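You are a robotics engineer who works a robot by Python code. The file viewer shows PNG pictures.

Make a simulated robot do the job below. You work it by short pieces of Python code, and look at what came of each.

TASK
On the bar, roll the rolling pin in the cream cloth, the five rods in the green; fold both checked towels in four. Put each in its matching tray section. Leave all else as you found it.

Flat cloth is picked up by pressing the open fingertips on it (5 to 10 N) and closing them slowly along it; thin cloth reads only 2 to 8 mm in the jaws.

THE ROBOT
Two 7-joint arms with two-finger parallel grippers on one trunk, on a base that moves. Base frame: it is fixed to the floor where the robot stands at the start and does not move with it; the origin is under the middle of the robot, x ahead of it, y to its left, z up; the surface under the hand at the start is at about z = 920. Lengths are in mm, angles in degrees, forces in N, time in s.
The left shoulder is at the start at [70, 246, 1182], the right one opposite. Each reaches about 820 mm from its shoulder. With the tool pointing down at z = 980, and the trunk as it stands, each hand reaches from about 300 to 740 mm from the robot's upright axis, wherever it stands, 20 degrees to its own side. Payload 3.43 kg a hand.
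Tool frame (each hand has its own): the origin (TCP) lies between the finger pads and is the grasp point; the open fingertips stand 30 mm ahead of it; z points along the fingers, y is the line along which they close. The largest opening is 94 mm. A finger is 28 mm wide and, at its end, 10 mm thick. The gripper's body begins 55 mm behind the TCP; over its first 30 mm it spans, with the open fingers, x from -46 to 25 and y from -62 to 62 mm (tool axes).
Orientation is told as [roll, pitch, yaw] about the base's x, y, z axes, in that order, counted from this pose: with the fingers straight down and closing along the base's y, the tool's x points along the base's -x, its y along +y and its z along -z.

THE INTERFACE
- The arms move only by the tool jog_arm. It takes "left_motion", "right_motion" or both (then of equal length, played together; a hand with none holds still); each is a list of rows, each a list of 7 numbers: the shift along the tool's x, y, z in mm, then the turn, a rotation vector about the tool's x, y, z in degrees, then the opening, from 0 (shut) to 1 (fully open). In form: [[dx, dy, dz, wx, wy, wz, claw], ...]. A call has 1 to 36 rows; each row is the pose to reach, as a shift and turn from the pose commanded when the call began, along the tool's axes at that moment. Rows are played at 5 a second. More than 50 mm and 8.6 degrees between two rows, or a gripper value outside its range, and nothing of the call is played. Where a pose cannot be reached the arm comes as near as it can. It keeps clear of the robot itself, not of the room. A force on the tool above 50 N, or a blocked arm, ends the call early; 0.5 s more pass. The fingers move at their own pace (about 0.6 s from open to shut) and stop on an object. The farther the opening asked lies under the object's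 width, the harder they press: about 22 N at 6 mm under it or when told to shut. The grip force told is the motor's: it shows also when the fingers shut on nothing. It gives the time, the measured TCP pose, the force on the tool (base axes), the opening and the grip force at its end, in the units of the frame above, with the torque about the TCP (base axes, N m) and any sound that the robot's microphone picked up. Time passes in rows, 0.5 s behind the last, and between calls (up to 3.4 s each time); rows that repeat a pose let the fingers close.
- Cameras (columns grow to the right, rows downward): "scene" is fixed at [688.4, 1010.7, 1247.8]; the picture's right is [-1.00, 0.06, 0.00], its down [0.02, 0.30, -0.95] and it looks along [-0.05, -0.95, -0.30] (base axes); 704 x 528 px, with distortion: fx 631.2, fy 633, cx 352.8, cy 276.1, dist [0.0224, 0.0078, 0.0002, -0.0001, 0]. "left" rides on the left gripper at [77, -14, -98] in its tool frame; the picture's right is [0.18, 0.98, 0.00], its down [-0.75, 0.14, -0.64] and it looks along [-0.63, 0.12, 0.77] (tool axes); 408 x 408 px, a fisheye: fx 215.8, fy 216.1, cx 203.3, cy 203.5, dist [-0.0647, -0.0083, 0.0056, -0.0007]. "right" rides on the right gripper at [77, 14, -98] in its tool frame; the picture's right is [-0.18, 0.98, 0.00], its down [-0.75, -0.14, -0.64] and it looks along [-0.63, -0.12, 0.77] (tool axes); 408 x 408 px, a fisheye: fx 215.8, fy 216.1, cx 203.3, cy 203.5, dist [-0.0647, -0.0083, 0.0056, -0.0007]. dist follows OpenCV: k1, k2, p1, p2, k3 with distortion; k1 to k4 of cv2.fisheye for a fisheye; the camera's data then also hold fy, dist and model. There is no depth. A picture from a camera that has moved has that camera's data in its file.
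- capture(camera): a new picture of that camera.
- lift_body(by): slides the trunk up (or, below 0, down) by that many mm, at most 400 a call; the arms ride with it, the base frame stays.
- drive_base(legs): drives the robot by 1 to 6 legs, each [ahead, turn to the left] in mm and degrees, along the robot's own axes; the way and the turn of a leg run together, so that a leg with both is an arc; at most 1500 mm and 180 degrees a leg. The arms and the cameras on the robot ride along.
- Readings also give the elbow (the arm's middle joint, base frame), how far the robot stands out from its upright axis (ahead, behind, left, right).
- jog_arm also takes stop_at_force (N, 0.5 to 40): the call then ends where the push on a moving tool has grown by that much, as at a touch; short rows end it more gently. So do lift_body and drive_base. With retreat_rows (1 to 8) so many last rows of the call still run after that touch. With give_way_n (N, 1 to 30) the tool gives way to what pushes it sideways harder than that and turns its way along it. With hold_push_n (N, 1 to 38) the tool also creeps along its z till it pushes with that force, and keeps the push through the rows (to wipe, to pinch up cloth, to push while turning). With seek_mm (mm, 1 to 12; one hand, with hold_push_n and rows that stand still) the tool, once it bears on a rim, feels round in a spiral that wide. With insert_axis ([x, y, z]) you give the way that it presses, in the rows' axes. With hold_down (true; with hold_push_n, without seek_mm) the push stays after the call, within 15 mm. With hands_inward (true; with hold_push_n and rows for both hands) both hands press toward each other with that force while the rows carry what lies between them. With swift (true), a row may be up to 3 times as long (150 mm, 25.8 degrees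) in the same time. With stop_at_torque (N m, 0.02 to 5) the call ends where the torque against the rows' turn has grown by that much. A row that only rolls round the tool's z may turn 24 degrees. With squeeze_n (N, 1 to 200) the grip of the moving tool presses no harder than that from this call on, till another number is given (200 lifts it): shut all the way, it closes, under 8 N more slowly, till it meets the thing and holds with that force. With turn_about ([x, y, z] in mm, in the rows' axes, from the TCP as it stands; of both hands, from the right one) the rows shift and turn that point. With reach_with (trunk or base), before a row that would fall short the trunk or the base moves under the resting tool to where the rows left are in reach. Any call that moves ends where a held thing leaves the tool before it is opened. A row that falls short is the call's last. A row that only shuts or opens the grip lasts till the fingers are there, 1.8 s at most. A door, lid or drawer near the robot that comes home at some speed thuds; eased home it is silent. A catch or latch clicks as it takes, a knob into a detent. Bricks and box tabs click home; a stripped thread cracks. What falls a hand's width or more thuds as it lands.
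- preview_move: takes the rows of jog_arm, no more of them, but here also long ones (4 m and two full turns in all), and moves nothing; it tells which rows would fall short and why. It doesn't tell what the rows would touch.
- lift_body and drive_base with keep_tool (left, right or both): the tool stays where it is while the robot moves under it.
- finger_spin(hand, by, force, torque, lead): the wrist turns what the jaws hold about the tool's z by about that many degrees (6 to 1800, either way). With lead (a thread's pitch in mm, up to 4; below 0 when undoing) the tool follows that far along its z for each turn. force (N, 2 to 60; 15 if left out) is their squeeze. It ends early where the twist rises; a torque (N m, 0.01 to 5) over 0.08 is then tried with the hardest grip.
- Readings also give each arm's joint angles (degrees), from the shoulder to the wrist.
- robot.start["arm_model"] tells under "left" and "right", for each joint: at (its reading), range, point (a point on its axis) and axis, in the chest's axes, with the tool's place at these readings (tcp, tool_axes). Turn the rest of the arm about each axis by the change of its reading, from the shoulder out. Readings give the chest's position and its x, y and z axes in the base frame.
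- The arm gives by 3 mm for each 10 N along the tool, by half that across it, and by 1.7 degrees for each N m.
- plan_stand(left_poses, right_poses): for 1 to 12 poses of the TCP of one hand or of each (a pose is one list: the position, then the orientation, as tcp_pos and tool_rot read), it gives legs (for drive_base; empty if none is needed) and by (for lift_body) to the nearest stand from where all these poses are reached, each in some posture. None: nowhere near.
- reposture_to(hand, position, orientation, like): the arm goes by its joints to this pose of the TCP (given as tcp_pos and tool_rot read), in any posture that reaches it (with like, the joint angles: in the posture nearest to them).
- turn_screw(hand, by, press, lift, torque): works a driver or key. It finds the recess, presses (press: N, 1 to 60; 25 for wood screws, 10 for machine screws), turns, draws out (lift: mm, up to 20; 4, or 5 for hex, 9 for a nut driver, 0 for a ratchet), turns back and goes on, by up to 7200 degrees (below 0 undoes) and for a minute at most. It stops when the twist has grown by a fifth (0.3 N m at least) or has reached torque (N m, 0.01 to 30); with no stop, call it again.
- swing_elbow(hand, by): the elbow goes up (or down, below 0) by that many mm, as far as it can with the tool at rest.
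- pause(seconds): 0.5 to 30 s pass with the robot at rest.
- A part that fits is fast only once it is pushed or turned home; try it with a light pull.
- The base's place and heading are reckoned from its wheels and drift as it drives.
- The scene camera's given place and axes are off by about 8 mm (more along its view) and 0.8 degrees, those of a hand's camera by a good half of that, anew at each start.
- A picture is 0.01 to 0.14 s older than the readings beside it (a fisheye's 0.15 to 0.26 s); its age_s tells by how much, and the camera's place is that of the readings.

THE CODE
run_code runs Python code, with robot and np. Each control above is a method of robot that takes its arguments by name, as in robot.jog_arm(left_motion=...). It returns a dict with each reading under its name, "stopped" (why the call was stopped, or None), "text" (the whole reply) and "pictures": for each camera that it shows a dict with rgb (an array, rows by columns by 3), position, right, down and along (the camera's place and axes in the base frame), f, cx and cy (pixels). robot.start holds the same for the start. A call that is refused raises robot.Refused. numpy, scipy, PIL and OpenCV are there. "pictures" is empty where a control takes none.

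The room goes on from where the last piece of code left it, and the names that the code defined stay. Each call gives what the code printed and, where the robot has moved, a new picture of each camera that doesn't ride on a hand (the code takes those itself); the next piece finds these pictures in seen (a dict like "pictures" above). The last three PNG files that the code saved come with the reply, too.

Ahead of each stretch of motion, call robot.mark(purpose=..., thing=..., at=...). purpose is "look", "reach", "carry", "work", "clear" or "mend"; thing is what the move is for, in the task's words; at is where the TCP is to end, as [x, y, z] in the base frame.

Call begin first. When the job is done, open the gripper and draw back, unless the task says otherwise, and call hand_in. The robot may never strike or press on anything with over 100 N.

Request:
begin()

```text
The code runs in /workdir/runs/start0.
time_s: 0.0
left_tcp_pos: [473.1, 347.2, 1185.4]
left_tool_rot: [0.0, 0.0, 0.0]
left_ft_force: [0.0, 0.0, 0.0]
left_ft_torque: [0.0, 0.0, 0.0]
left_grip_width: 94.0
left_finger_force: 0.0
left_joint angles: [160.3, -16.4, -30.7, 97.2, 50.6, -88.7, -6.7]
left_elbow: [189.0, 179.0, 1439.0]
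right_tcp_pos: [547.4, -143.7, 1151.5]
right_tool_rot: [0.0, 0.0, 0.0]
right_ft_force: [0.0, 0.0, 0.0]
right_ft_torque: [0.0, 0.0, 0.0]
right_grip_width: 94.0
right_finger_force: 0.0
right_joint angles: [150.3, 2.3, 19.3, 81.1, 12.6, -85.0, 44.4]
right_elbow: [238.0, -248.0, 1420.0]
trunk travel left (down, up): [-762.0, 78.0]
robot x, y, heading: [-1.5, 1.0, 0.1]
stands out: [610.0, 270.0, 410.0, 310.0]
chest position: [0.2, -0.0, 1182.0]
chest axes: [[1.0, 0.0, -0.0002], [0.0, 1.0, 0.0], [0.0002, 0.0, 1.0]]
at 0 s; pictures: scene
```

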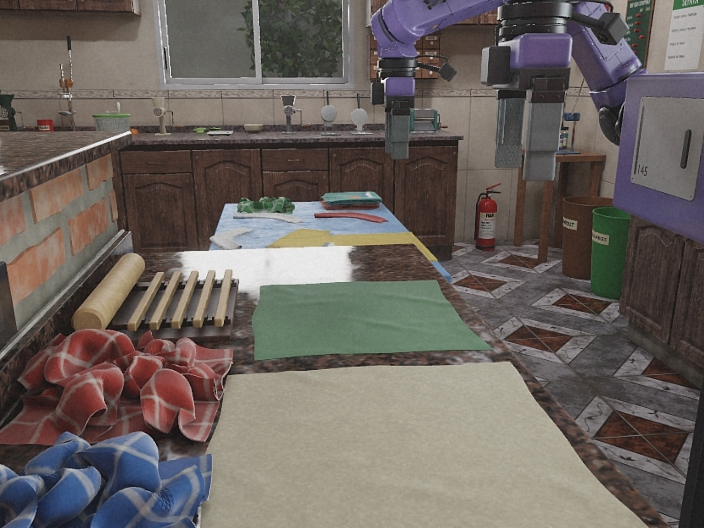

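```python
from PIL import Image
import cv2, json
print(robot.start.keys())
print({k:v for k,v in robot.start.items() if k not in ('pictures','text')})
P={}
for c in ['scene','left','right']:
    r=robot.capture(camera=c)
    p=r['pictures'][c]
    P[c]=p
    print(c,{k:v for k,v in p.items() if k!='rgb'})
    im=Image.fromarray(p['rgb'])
    im.resize((im.width*2,im.height*2),Image.LANCZOS).save(f'{c}0.png')
```

```text
dict_keys(['stopped', 'text', 'time_s', 'left_tcp_pos', 'left_tool_rot', 'left_ft_force', 'left_ft_torque', 'left_grip_width', 'left_finger_force', 'left_joint angles', 'left_elbow', 'right_tcp_pos', 'right_tool_rot', 'right_ft_force', 'right_ft_torque', 'right_grip_width', 'right_finger_force', 'right_joint angles', 'right_elbow', 'trunk travel left (down, up)', 'robot x, y, heading', 'stands out', 'chest position', 'chest axes', 'pictures', 'arm_model'])
{'stopped': None, 'time_s': 0.0, 'left_tcp_pos': [473.1, 347.2, 1185.4], 'left_tool_rot': [0.0, 0.0, 0.0], 'left_ft_force': [0.0, 0.0, 0.0], 'left_ft_torque': [0.0, 0.0, 0.0], 'left_grip_width': 94.0, 'left_finger_force': 0.0, 'left_joint angles': [160.3, -16.4, -30.7, 97.2, 50.6, -88.7, -6.7], 'left_elbow': [189.0, 179.0, 1439.0], 'right_tcp_pos': [547.4, -143.7, 1151.5], 'right_tool_rot': [0.0, 0.0, 0.0], 'right_ft_force': [0.0, 0.0, 0.0], 'right_ft_torque': [0.0, 0.0, 0.0], 'right_grip_width': 94.0, 'right_finger_force': 0.0, 'right_joint angles': [150.3, 2.3, 19.3, 81.1, 12.6, -85.0, 44.4], 'right_elbow': [238.0, -248.0, 1420.0], 'trunk travel left (down, up)': [-762.0, 78.0], 'robot x, y, heading': [-1.5, 1.0, 0.1], 'stands out': [610.0, 270.0, 410.0, 310.0], 'chest position': [0.2, -0.0, 1182.0], 'chest axes': [[1.0, 0.0, -0.0002], [0.0, 1.0, 0.0], [0.0002, 0.0, 1.0]], 'arm_model': {'left': {'at':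 [160.26, -16.4, -30.73, 97.25, 50.64, -88.69, -6.7], 'range': [[-66.0, 170.0], [-23.0, 147.0], [-147.0, 147.0], [2.0, 144.0], [-164.0, 164.0], [-164.0, 164.0], [-172.0, 172.0]], 'point': [[69.8, 177.1, 0.1], [69.8, 246.3, 0.1], [97.9, 221.8, 78.5], [189.0, 179.1, 257.0], [288.5, 228.5, 254.4], [472.7, 347.2, 193.6], [472.7, 347.2, 138.6]], 'axis': [[0.0, -1.0, 0.0], [-0.9413, 0.0, 0.3376], [-0.3239, 0.2823, -0.903], [-0.3991, 0.8246, 0.4009], [-0.8101, -0.5219, 0.2671], [0.1016, -0.86, 0.5001], [-0.0002, -0.0001, 1.0]], 'slides': [False, False, False, False, False, False, False], 'tcp': [472.8, 347.2, 3.6], 'tool_axes': [[-1.0, -0.0007, -0.0002], [-0.0007, 1.0, 0.0001], [0.0002, 0.0001, -1.0]]}, 'right': {'at': [150.29, 2.32, 19.34, 81.08, 12.59, -84.98, 44.35], 'range': [[-66.0, 170.0], [-23.0, 147.0], [-147.0, 147.0], [2.0, 144.0], [-164.0, 164.0], [-164.0, 164.0], [-172.0, 172.0]], 'point': [[69.8, -177.1, 0.1], [69.8, -246.3, 0.1], [112.8, -249.8, 75.5], [237.7, -248.2, 237.8], [344.0, -216.6, 231.6], [547.0, -143.6, 159.7], [547.0, -143.7, 104.7]], 'axis': [[0.0, -1.0, 0.0], [0.8686, 0.0, -0.4955], [0.4951, -0.0404, 0.8679], [-0.2687, 0.9428, 0.1972], [0.893, 0.3206, -0.3159], [0.6056, -0.6192, -0.4999], [0.0, -0.0004, -1.0]], 'slides': [False, False, False, False, False, False, False], 'tcp': [547.1, -143.7, -30.3], 'tool_axes': [[-1.0, -0.0003, 0.0], [-0.0003, 1.0, -0.0004], [0.0, -0.0004, -1.0]]}}}
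scene {'position': array([ 688.4, 1010.7, 1247.8]), 'right': array([-0.9983,  0.0575,  0.    ]), 'down': array([ 0.0174,  0.3026, -0.9529]), 'along': array([-0.0548, -0.9514, -0.3031]), 'f': 631.2, 'cx': 352.8, 'cy': 276.1, 'fy': 633.0, 'dist': array([ 0.0224,  0.0078,  0.0002, -0.0001,  0.    ]), 'model': 'radial', 'age_s': 0.026}
left {'position': array([ 397. ,  332.7, 1282.5]), 'right': array([-0.1852,  0.9827, -0.0013]), 'down': array([0.7532, 0.1428, 0.6421]), 'along': array([ 0.6313,  0.1179, -0.7666]), 'f': 215.8, 'cx': 203.3, 'cy': 203.5, 'fy': 216.1, 'dist': array([-0.0647, -0.0083,  0.0056, -0.0007]), 'model': 'fisheye', 'age_s': 0.209}
right {'position': array([ 470.8, -129.7, 1249.8]), 'right': array([ 0.1835,  0.9831, -0.0015]), 'down': array([ 0.7535, -0.1397,  0.6424]), 'along': array([ 0.6313, -0.119 , -0.7664]), 'f': 215.8, 'cx': 203.3, 'cy': 203.5, 'fy': 216.1, 'dist': array([-0.0647, -0.0083,  0.0056, -0.0007]), 'model': 'fisheye', 'age_s': 0.225}
at 0 s; pictures: scene0.png, left0.png, right0.png
```

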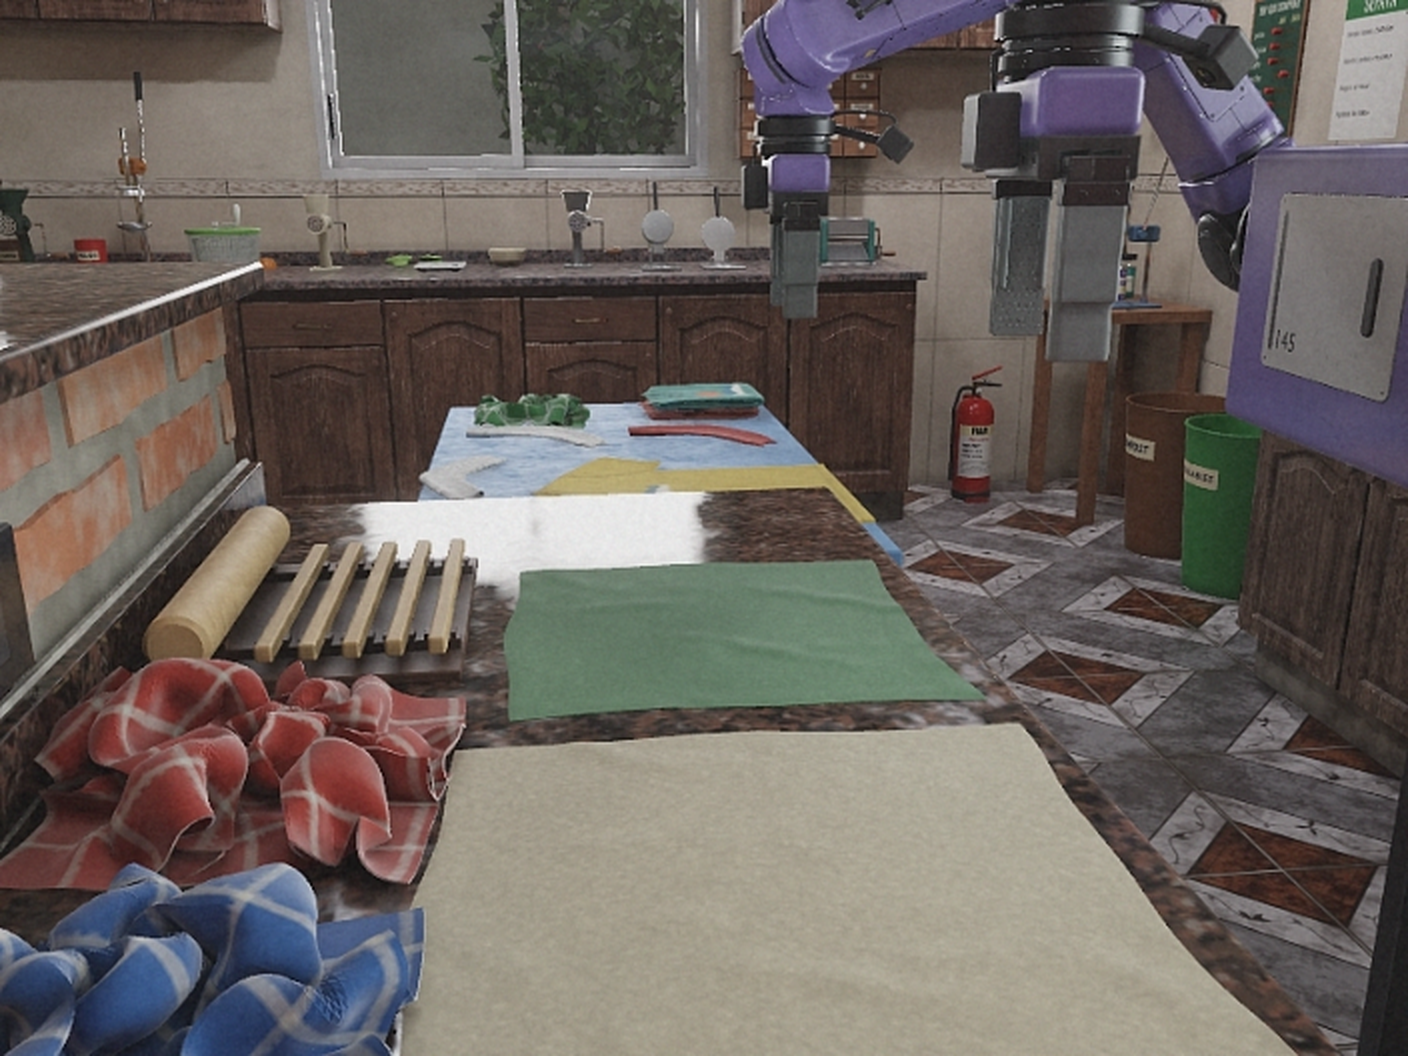

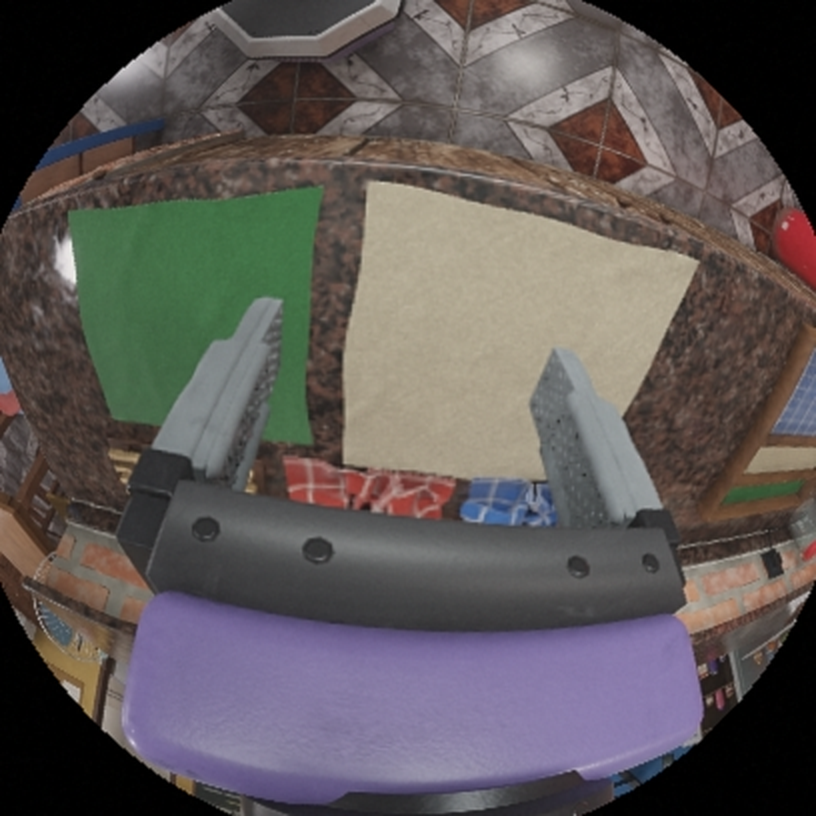

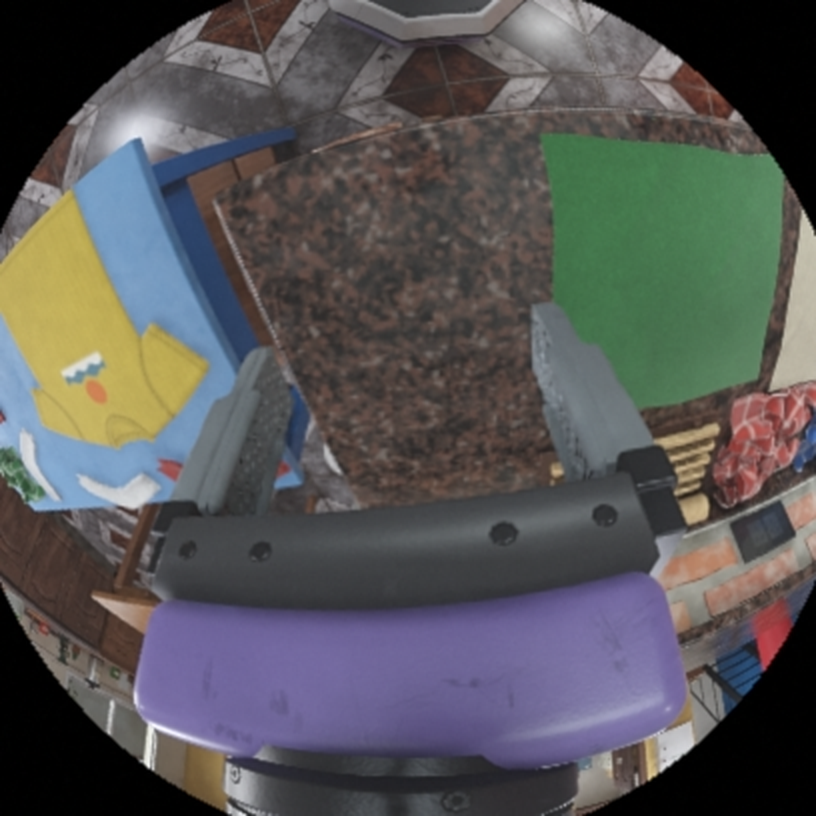

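```python
from scipy.spatial.transform import Rotation as Rot
from PIL import ImageDraw
def proj(p,X):
    X=np.asarray(X,float); d=X-p['position']
    x=d@p['right']; y=d@p['down']; z=d@p['along']
    k=p['dist']
    if p['model']=='fisheye':
        r=np.hypot(x,y); th=np.arctan2(r,z)
        td=th*(1+k[0]*th**2+k[1]*th**4+k[2]*th**6+k[3]*th**8)
        s=td/np.maximum(r,1e-9)
        u=p['f']*x*s+p['cx']; v=p['fy']*y*s+p['cy']
        bad=th>1.35
    else:
        zz=np.maximum(z,1e-6)
        a=x/zz;b=y/zz;r2=a*a+b*b
        rad=1+k[0]*r2+k[1]*r2**2+k[4]*r2**3
        u=p['f']*(a*rad+2*k[2]*a*b+k[3]*(r2+2*a*a))+p['cx']
        v=p['fy']*(b*rad+k[2]*(r2+2*b*b)+2*k[3]*a*b)+p['cy']
        bad=(z<1)|(r2>1.5)
    u=np.where(bad,-1e4,u); v=np.where(bad,-1e4,v)
    return np.stack([u,v],-1)
def ray(p,u,v):
    K=np.array([[p['f'],0,p['cx']],[0,p['fy'],p['cy']],[0,0,1]])
    if p['model']=='fisheye':
        a=(u-p['cx'])/p['f']; b=(v-p['cy'])/p['fy']; td=np.hypot(a,b); th=td; k=p['dist']
        for i in range(30):
            f=th*(1+k[0]*th**2+k[1]*th**4+k[2]*th**6+k[3]*th**8)-td
            df=1+3*k[0]*th**2+5*k[1]*th**4+7*k[2]*th**6+9*k[3]*th**8
            th-=f/df
        s=np.sin(th)/max(td,1e-9)
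        d=a*s*p['right']+b*s*p['down']+np.cos(th)*p['along']
    else:
        q=cv2.undistortPoints(np.array([[[u,v]]],float),K,p['dist'])[0,0]
        d=q[0]*p['right']+q[1]*p['down']+p['along']
    return d/np.linalg.norm(d)
def onz(p,u,v,z=920):
    d=ray(p,u,v); t=(z-p['position'][2])/d[2]
    return p['position']+t*d
def tri(obs):
    A=np.zeros((3,3));b=np.zeros(3)
    for p,u,v in obs:
        d=ray(p,u,v);M=np.eye(3)-np.outer(d,d);A+=M;b+=M@p['position']
    X=np.linalg.solve(A,b)
    return X,[np.round(proj(p,X)-np.array([u,v]),1) for p,u,v in obs]
def ortho(p,xr=(250,1050),yr=(-450,1150),z=920,s=1.0,grid=100,name=None):
    # picture: up = +x, left = +y
    xs=np.arange(xr[1],xr[0],-1/s); ys=np.arange(yr[1],yr[0],-1/s)
    X,Y=np.meshgrid(xs,ys,indexing='ij')
    uv=proj(p,np.stack([X,Y,np.full_like(X,z)],-1)).astype(np.float32)
    im=cv2.remap(p['rgb'],uv[...,0],uv[...,1],cv2.INTER_CUBIC)
    im=Image.fromarray(im)
    if grid:
        d=ImageDraw.Draw(im,'RGBA')
        for x in np.arange(np.ceil(xr[0]/grid)*grid,xr[1],grid):
            r=(xr[1]-x)*s; d.line([(0,r),(im.width,r)],fill=(255,255,0,90)); d.text((2,r),str(int(x)),fill=(255,255,0))
        for y in np.arange(np.ceil(yr[0]/grid)*grid,yr[1],grid):
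            c=(yr[1]-y)*s; d.line([(c,0),(c,im.height)],fill=(255,255,0,90)); d.text((c+2,2),str(int(y)),fill=(255,255,0))
    if name: im.save(name)
    return im
for c in P: ortho(P[c],name=f'o_{c}.png',s=0.9,yr=(-450,1250))
```

```text
at 0 s; pictures: o_scene.png, o_left.png, o_right.png
```

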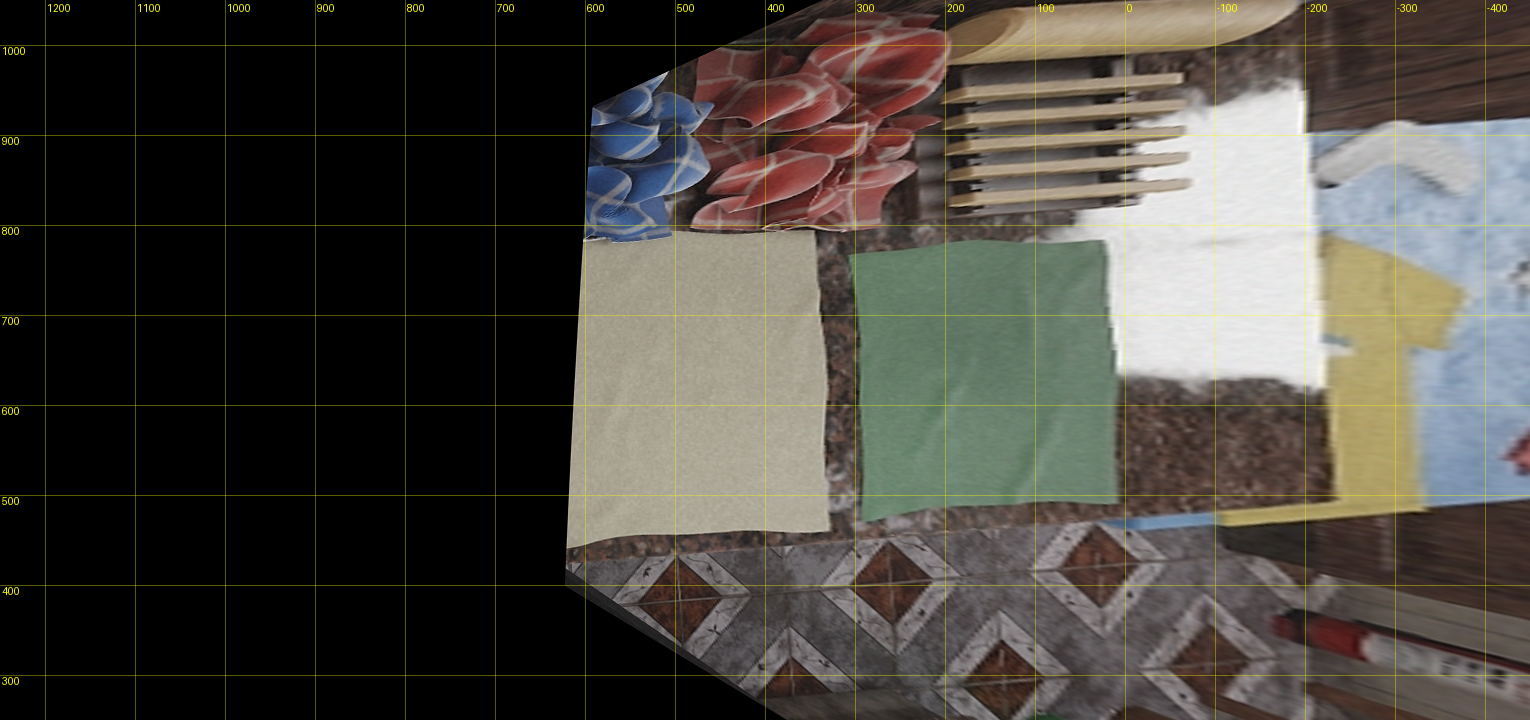

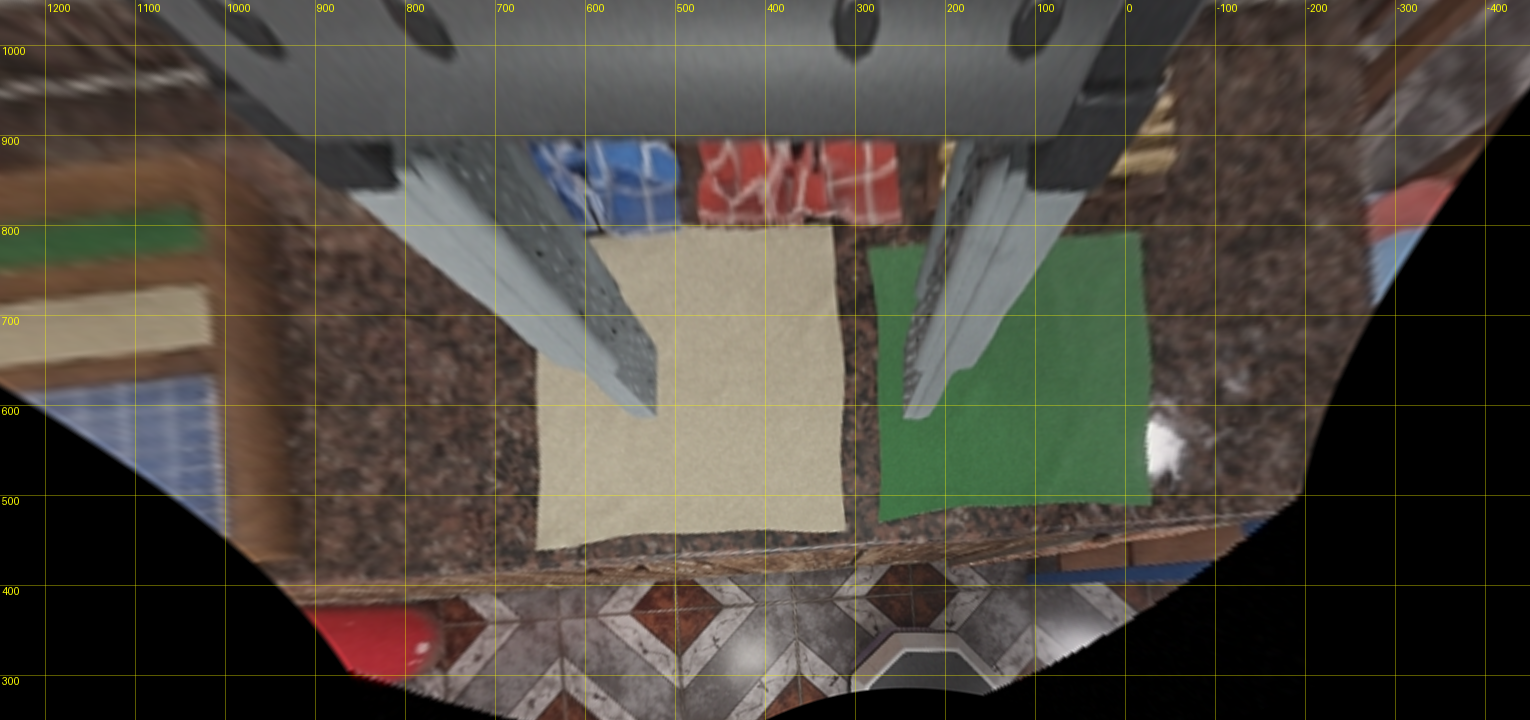

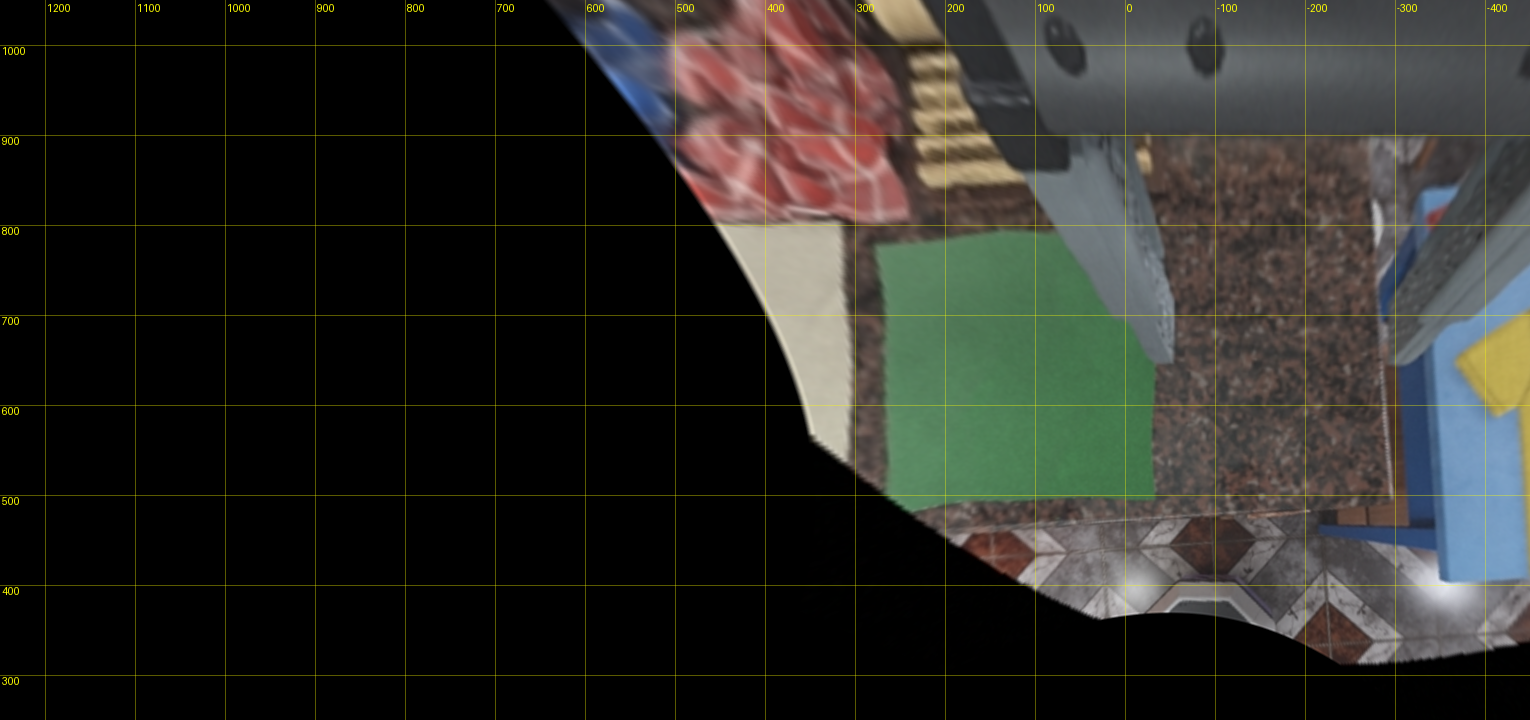

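```python
def crop(p,box,s,name):
    im=Image.fromarray(p['rgb']).crop(box); im=im.resize((im.width*s,im.height*s),Image.BICUBIC)
    d=ImageDraw.Draw(im,'RGBA')
    step=20 if (box[2]-box[0])<300 else 50
    for u in range(int(np.ceil(box[0]/step))*step,box[2],step):
        x=(u-box[0]+0.5)*s; d.line([(x,0),(x,8)],fill=(255,255,0)); d.text((x+2,8),str(u),fill=(255,255,0))
    for v in range(int(np.ceil(box[1]/step))*step,box[3],step):
        y=(v-box[1]+0.5)*s; d.line([(0,y),(8,y)],fill=(255,255,0)); d.text((10,y-4),str(v),fill=(255,255,0))
    im.save(name); return im
crop(P['scene'],(40,230,280,360),6,'a.png')
crop(P['scene'],(0,310,260,528),5,'b.png')
crop(P['left'],(270,60,408,330),5,'c.png')
```

```text
at 0 s; pictures: a.png, b.png, c.png
```

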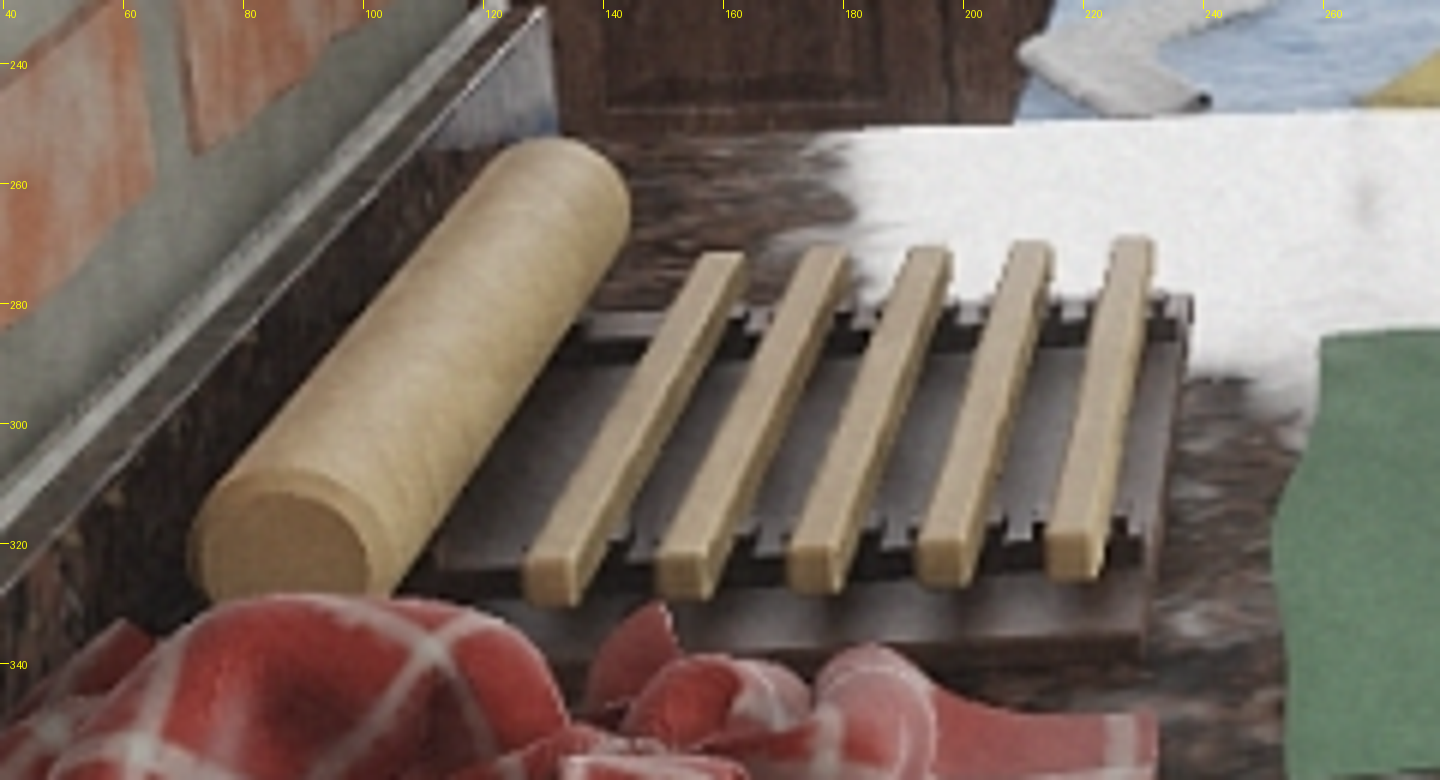

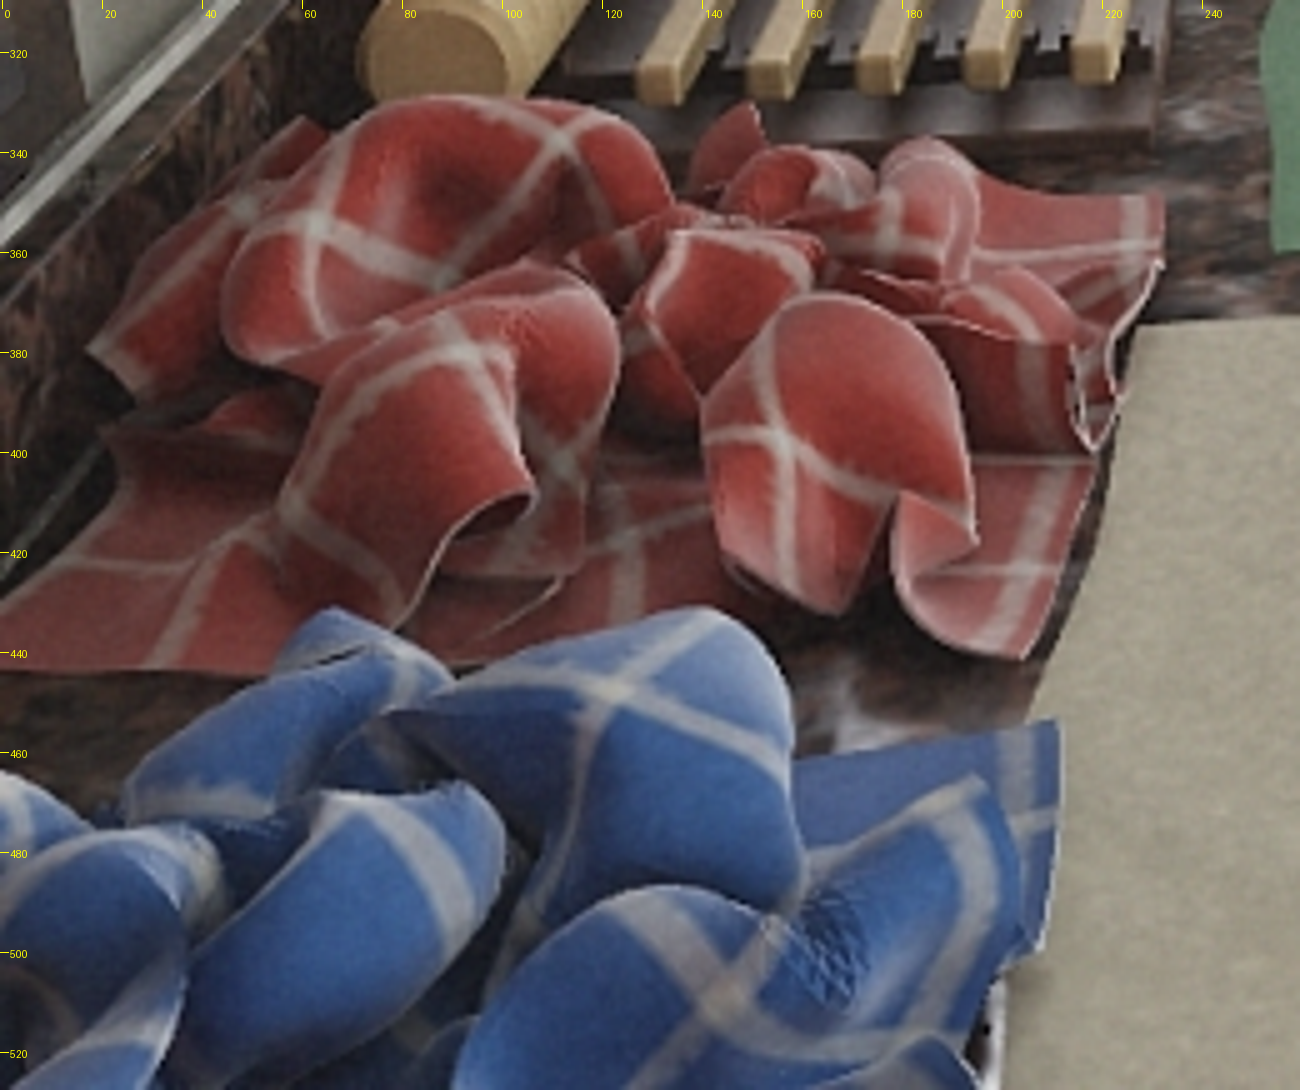

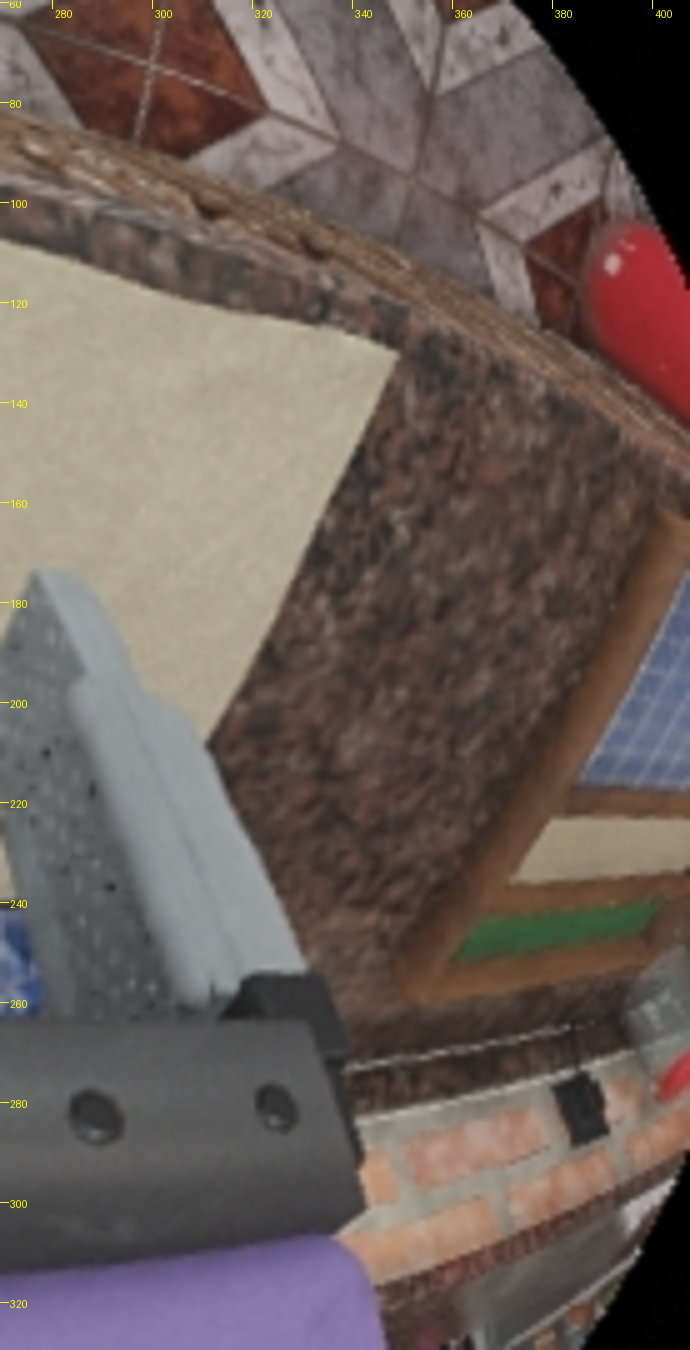

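```python
def patches(p,pts,r=10,s=10,name='a.png'):
    W=Image.new('RGB',(min(len(pts),6)*(2*r+1)*s,((len(pts)+5)//6)*(2*r+1)*s))
    for i,(u,v) in enumerate(pts):
        im=Image.fromarray(p['rgb']).crop((u-r,v-r,u+r+1,v+r+1)).resize(((2*r+1)*s,)*2,Image.BICUBIC)
        d=ImageDraw.Draw(im); c=(r+0.5)*s
        d.line([(c-5,c),(c+5,c)],fill=(255,0,255)); d.line([(c,c-5),(c,c+5)],fill=(255,0,255)); d.text((2,2),f'{u},{v}',fill=(255,255,0))
        W.paste(im,((i%6)*(2*r+1)*s,(i//6)*(2*r+1)*s))
    W.save(name)
patches(P['scene'],[(260,285),(254,360),(492,350),(437,280),(228,374),(511,362),(414,243),(130,131),(131,231),(131,252),(232,348),(210,453)],name='a.png')
patches(P['left'],[(55,208),(156,222),(161,93),(34,105),(171,232),(184,90),(349,130),(141,229),(125,28),(170,27),(131,148),(279,173)],name='b.png')
patches(P['right'],[(379,188),(392,78),(270,66),(385,195),(107,99),(200,20),(240,17),(130,173),(271,151),(368,196)],name='c.png')
```

```text
at 0 s; pictures: a.png, b.png, c.png
```

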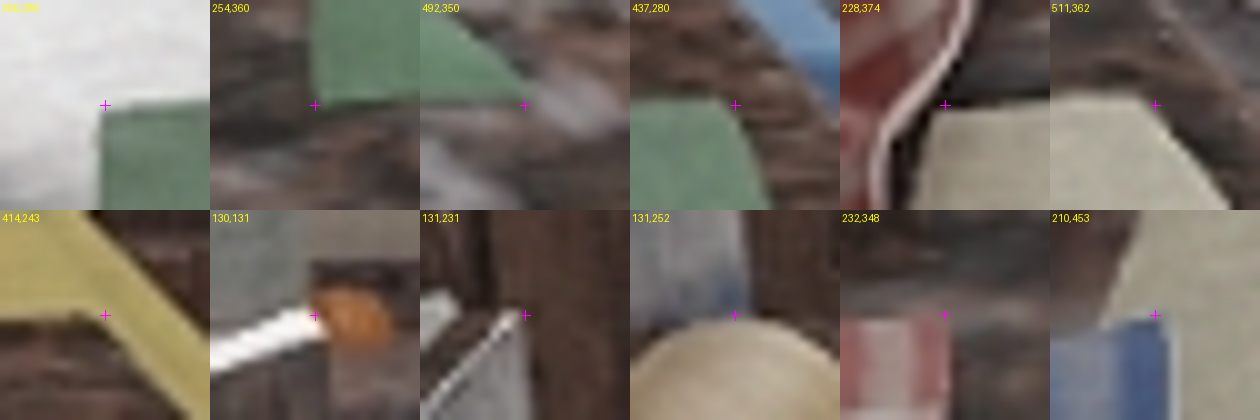

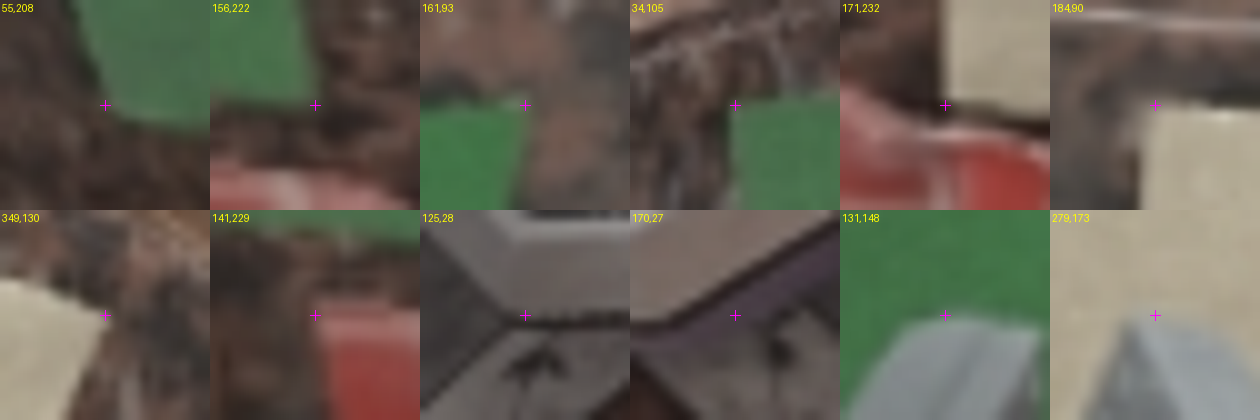

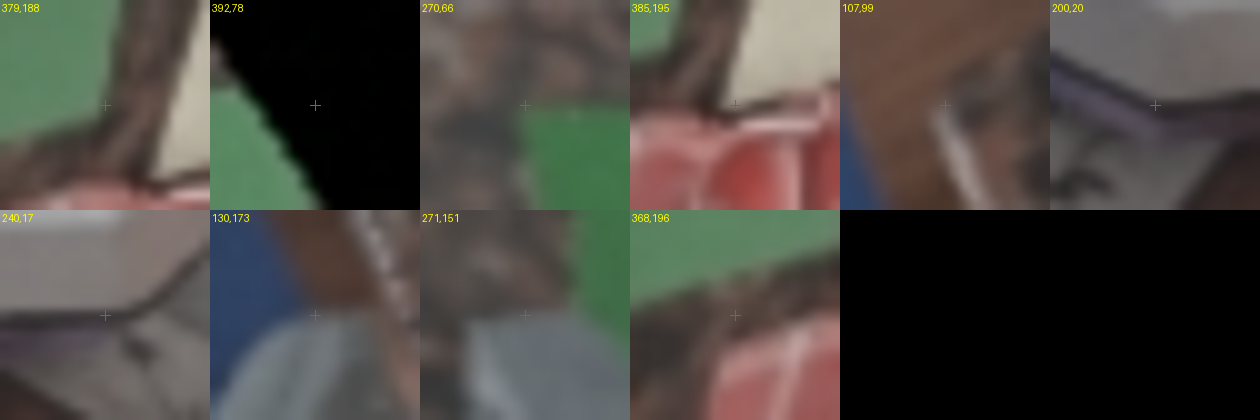

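```python
from scipy.optimize import least_squares
R0=np.diag([-1.,1,-1])
def Rtool(rpy): return Rot.from_euler('xyz',rpy,degrees=True).as_matrix()@R0
def rpy_of(R): return Rot.from_matrix(R@R0.T).as_euler('xyz',degrees=True)
def adj(p,c):
    # c: 3 shifts, 3 rotations (deg), both in camera axes
    M=np.stack([p['right'],p['down'],p['along']],1)
    q=dict(p); q['position']=p['position']+M@c[:3]
    M2=M@Rot.from_rotvec(np.radians(c[3:])).as_matrix()
    q['right'],q['down'],q['along']=M2.T
    return q
obs={'gFR':{'scene':(259.6,285.4),'left':(55.6,209.2)},
'gFL':{'scene':(254,359.6),'left':(156.2,221.9),'right':(379.4,188.9)},
'gNL':{'scene':(493,349.3),'left':(161.5,92.3)},
'gNR':{'scene':(436,279.4),'left':(33.5,105),'right':(269.6,66)},
'cFR':{'scene':(227,374.8),'left':(171,232),'right':(383.6,195.6)},
'cNR':{'scene':(509.3,360.7),'left':(183.2,90.2)},
'barNR':{'scene':(412,243),'right':(105.8,98.6)}}
crop(P['scene'],(370,120,580,200),7,'a.png')
crop(P['left'],(110,135,160,185),12,'b.png')
crop(P['left'],(255,160,305,210),12,'c.png')
names=list(obs)
def res(x):
    C={c:adj(P[c],x[6*i:6*i+6]) for i,c in enumerate(['scene','left','right'])}
    r=[x[0:3]/6,x[3:6]/0.6,x[6:9]/3,x[9:12]/0.35,x[12:15]/3,x[15:18]/0.35,[(x[18]-921)/3]]
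    for j,n in enumerate(names):
        X=np.r_[x[19+2*j:21+2*j],x[18]-(2 if n.startswith('bar') else 0)]
        for c,uv in obs[n].items(): r.append((proj(C[c],X)-uv)/0.5)
    return np.concatenate(r)
x0=np.r_[np.zeros(18),921,np.concatenate([onz(P['scene'],*obs[n]['scene'])[:2] for n in names])]
s=least_squares(res,x0); print(np.round(s.x[:19],2), s.cost)
for j,n in enumerate(names): print(n,np.round(s.x[19+2*j:21+2*j],1))
CAL={c:s.x[6*i:6*i+6] for i,c in enumerate(['scene','left','right'])}
Q={c:adj(P[c],CAL[c]) for c in P}
print('base',tri([(Q['left'],123.5,28.5),(Q['right'],200,20)]),tri([(Q['left'],164,27.5),(Q['right'],242,17)]))
for t,sg in (('L',(473.1,347.2,1155.4)),('R',(547.4,-143.7,1121.5))):
    print(t,[np.round(proj(Q['scene'],np.array(sg)+[a,b,0]),1) for a in (14,-14) for b in (57,-47)])
print([np.round(proj(Q['left'],np.array((473.1,347.2,1155.4))+[a,b,0]),1) for a in (14,-14) for b in (57,47,-47,-57)])
```

```text
[-3.3800e+00  5.9000e-01  1.8000e-01  6.3000e-01 -1.6000e-01  2.3000e-01
 -1.2600e+00  6.9000e-01  9.3000e-01  1.0000e-02  5.0000e-02 -3.0000e-02
  6.6000e-01 -6.7000e-01 -2.8500e+00  1.3000e-01  2.6000e-01 -1.5000e-01
  9.1967e+02] 5.964802737525016
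gFR [794.2 -17.2]
gFL [775.1 286.6]
gNL [471.5 273.5]
gNR [490.5 -29.7]
cFR [803.3 325.4]
cNR [461.7 309.5]
barNR [ 492.1 -296.8]
base (array([ 249.93911397, -104.4031003 ,  191.01236147]), [array([-0. ,  0.2]), array([-0.1, -0.1])]) (array([244.57726659, 102.3149992 , 154.02923303]), [array([-0. ,  0.4]), array([-0.1, -0.3])])
L [array([528.1, 180. ]), array([498.6, 166.4]), array([556.4, 179.5]), array([523. , 166.1])]
R [array([392.9, 158.4]), array([386.5, 152.1]), array([409. , 158.2]), array([401.3, 151.9])]
[array([273.3, 198.2]), array([262. , 196.2]), array([138. , 177.1]), array([125.2, 175.4]), array([286.7, 168.4]), array([274.8, 165.5]), array([139.1, 142.2]), array([125.1, 140.8])]
at 0 s; pictures: a.png, b.png, c.png
```

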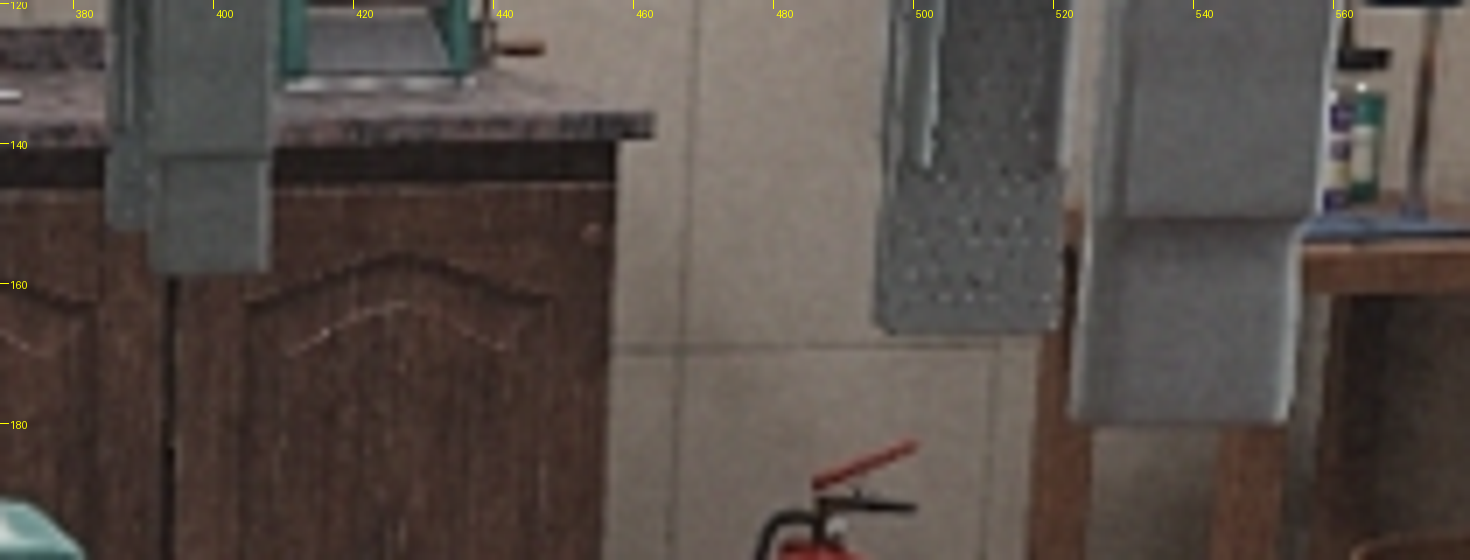

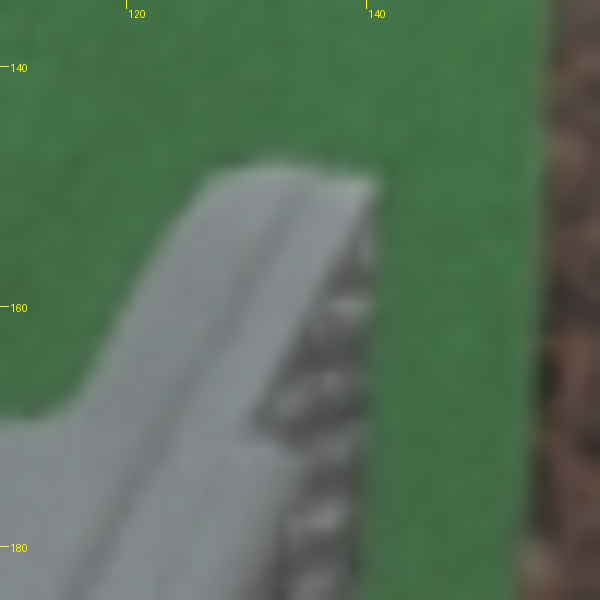

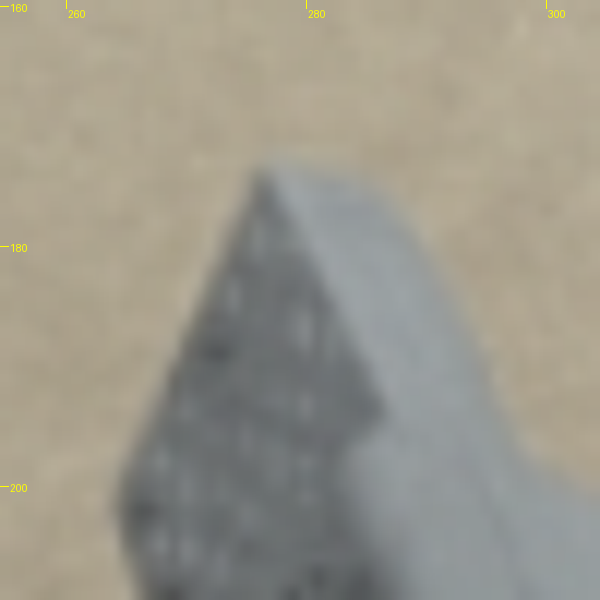

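```python
TL=np.array([473.1,347.2,1185.4]);TR=np.array([547.4,-143.7,1151.5])
known=[('scene',TL+[0,56,-30],(538.7,180),0.7),('scene',TL+[0,-47,-30],(508,166.8),0.7),('scene',TR+[0,56,-30],(399.7,158.2),0.7),('scene',TR+[0,-47,-30],(392.5,152.3),0.7),
('left',TL+[-13.3,-47,-29.5],(141,149),1.0),('left',TL+[-13.3,47,-29.5],(276.5,173),1.0),('right',TR+[-13.3,47,-29.5],(265.3,151.5),1.0),('right',TR+[-13.3,-47,-29.5],(136,172.5),1.0)]
def res2(x):
    C={c:adj(P[c],x[6*i:6*i+6]) for i,c in enumerate(['scene','left','right'])}
    return np.concatenate([res(x)]+[(proj(C[c],X)-uv)/sg for c,X,uv,sg in known])
s=least_squares(res2,s.x); np.set_printoptions(suppress=True,precision=2,linewidth=150); print(np.round(s.x[:19],2), s.cost, res2(s.x)[-16:])
for j,n in enumerate(names): print(n,np.round(s.x[19+2*j:21+2*j],1))
CAL={c:s.x[6*i:6*i+6] for i,c in enumerate(['scene','left','right'])}
Q={c:adj(P[c],CAL[c]) for c in P}
S=Q['scene']
print('rack base corner',onz(S,230,339.5,920),'far',onz(S,238,283,920))
for z in (940,945,950):
    print(z,'rod1',onz(S,218,318.5,z),onz(S,228.5,269,z),'rod5',onz(S,131,321,z),onz(S,160,271.5,z))
for z in (950,955,960): print(z,'pin end',onz(S,86,324,z),onz(S,133,263.5,z))
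print('splash bottom',onz(S,0,420,920),onz(S,18,400,920), onz(S,132,254,920))
crop(Q['right'],(260,180,408,300),8,'a.png')
crop(Q['left'],(0,190,150,320),8,'b.png')
crop(S,(0,110,200,350),5,'c.png')
```

```text
[  1.01  -0.43   2.09   0.61  -0.23   0.2   -2.78  -3.34  -0.29  -0.08   0.12  -0.11   1.12  -2.97  -5.14   0.09   0.15  -0.22 919.92] 9.563006338819845 [ 0.2   0.16  0.24 -0.24 -0.62  0.2  -0.1  -0.38 -0.    0.2  -0.42 -0.58  0.62 -0.11 -0.48 -0.3 ]
gFR [790.8 -17.4]
gFL [771.3 285.5]
gNL [468.  271.9]
gNR [487.6 -29.6]
cFR [799.5 324.2]
cNR [458.2 307.8]
barNR [ 489.3 -296.8]
rack base corner [809.8  217.76 920.  ] far [828.73 -32.33 920.  ]
940 rod1 [828.38 190.51 940.  ] [845.99 -50.36 940.  ] rod5 [944.45 191.91 940.  ] [960.78 -43.27 940.  ]
945 rod1 [826.08 203.81 945.  ] [843.41 -33.14 945.  ] rod5 [940.27 205.19 945.  ] [956.33 -26.17 945.  ]
950 rod1 [823.79 217.11 950.  ] [840.83 -15.93 950.  ] rod5 [936.09 218.47 950.  ] [951.89  -9.07 950.  ]
950 pin end [991.04 225.32 950.  ] [1009.78  -61.34  950.  ]
955 pin end [985.94 238.48 955.  ] [1004.36  -43.37  955.  ]
960 pin end [980.84 251.64 960.  ] [998.95 -25.39 960.  ]
splash bottom [1015.3   413.29  920.  ] [1016.27  371.11  920.  ] [1063.58 -240.19  920.  ]
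at 0 s; pictures: a.png, b.png, c.png
```

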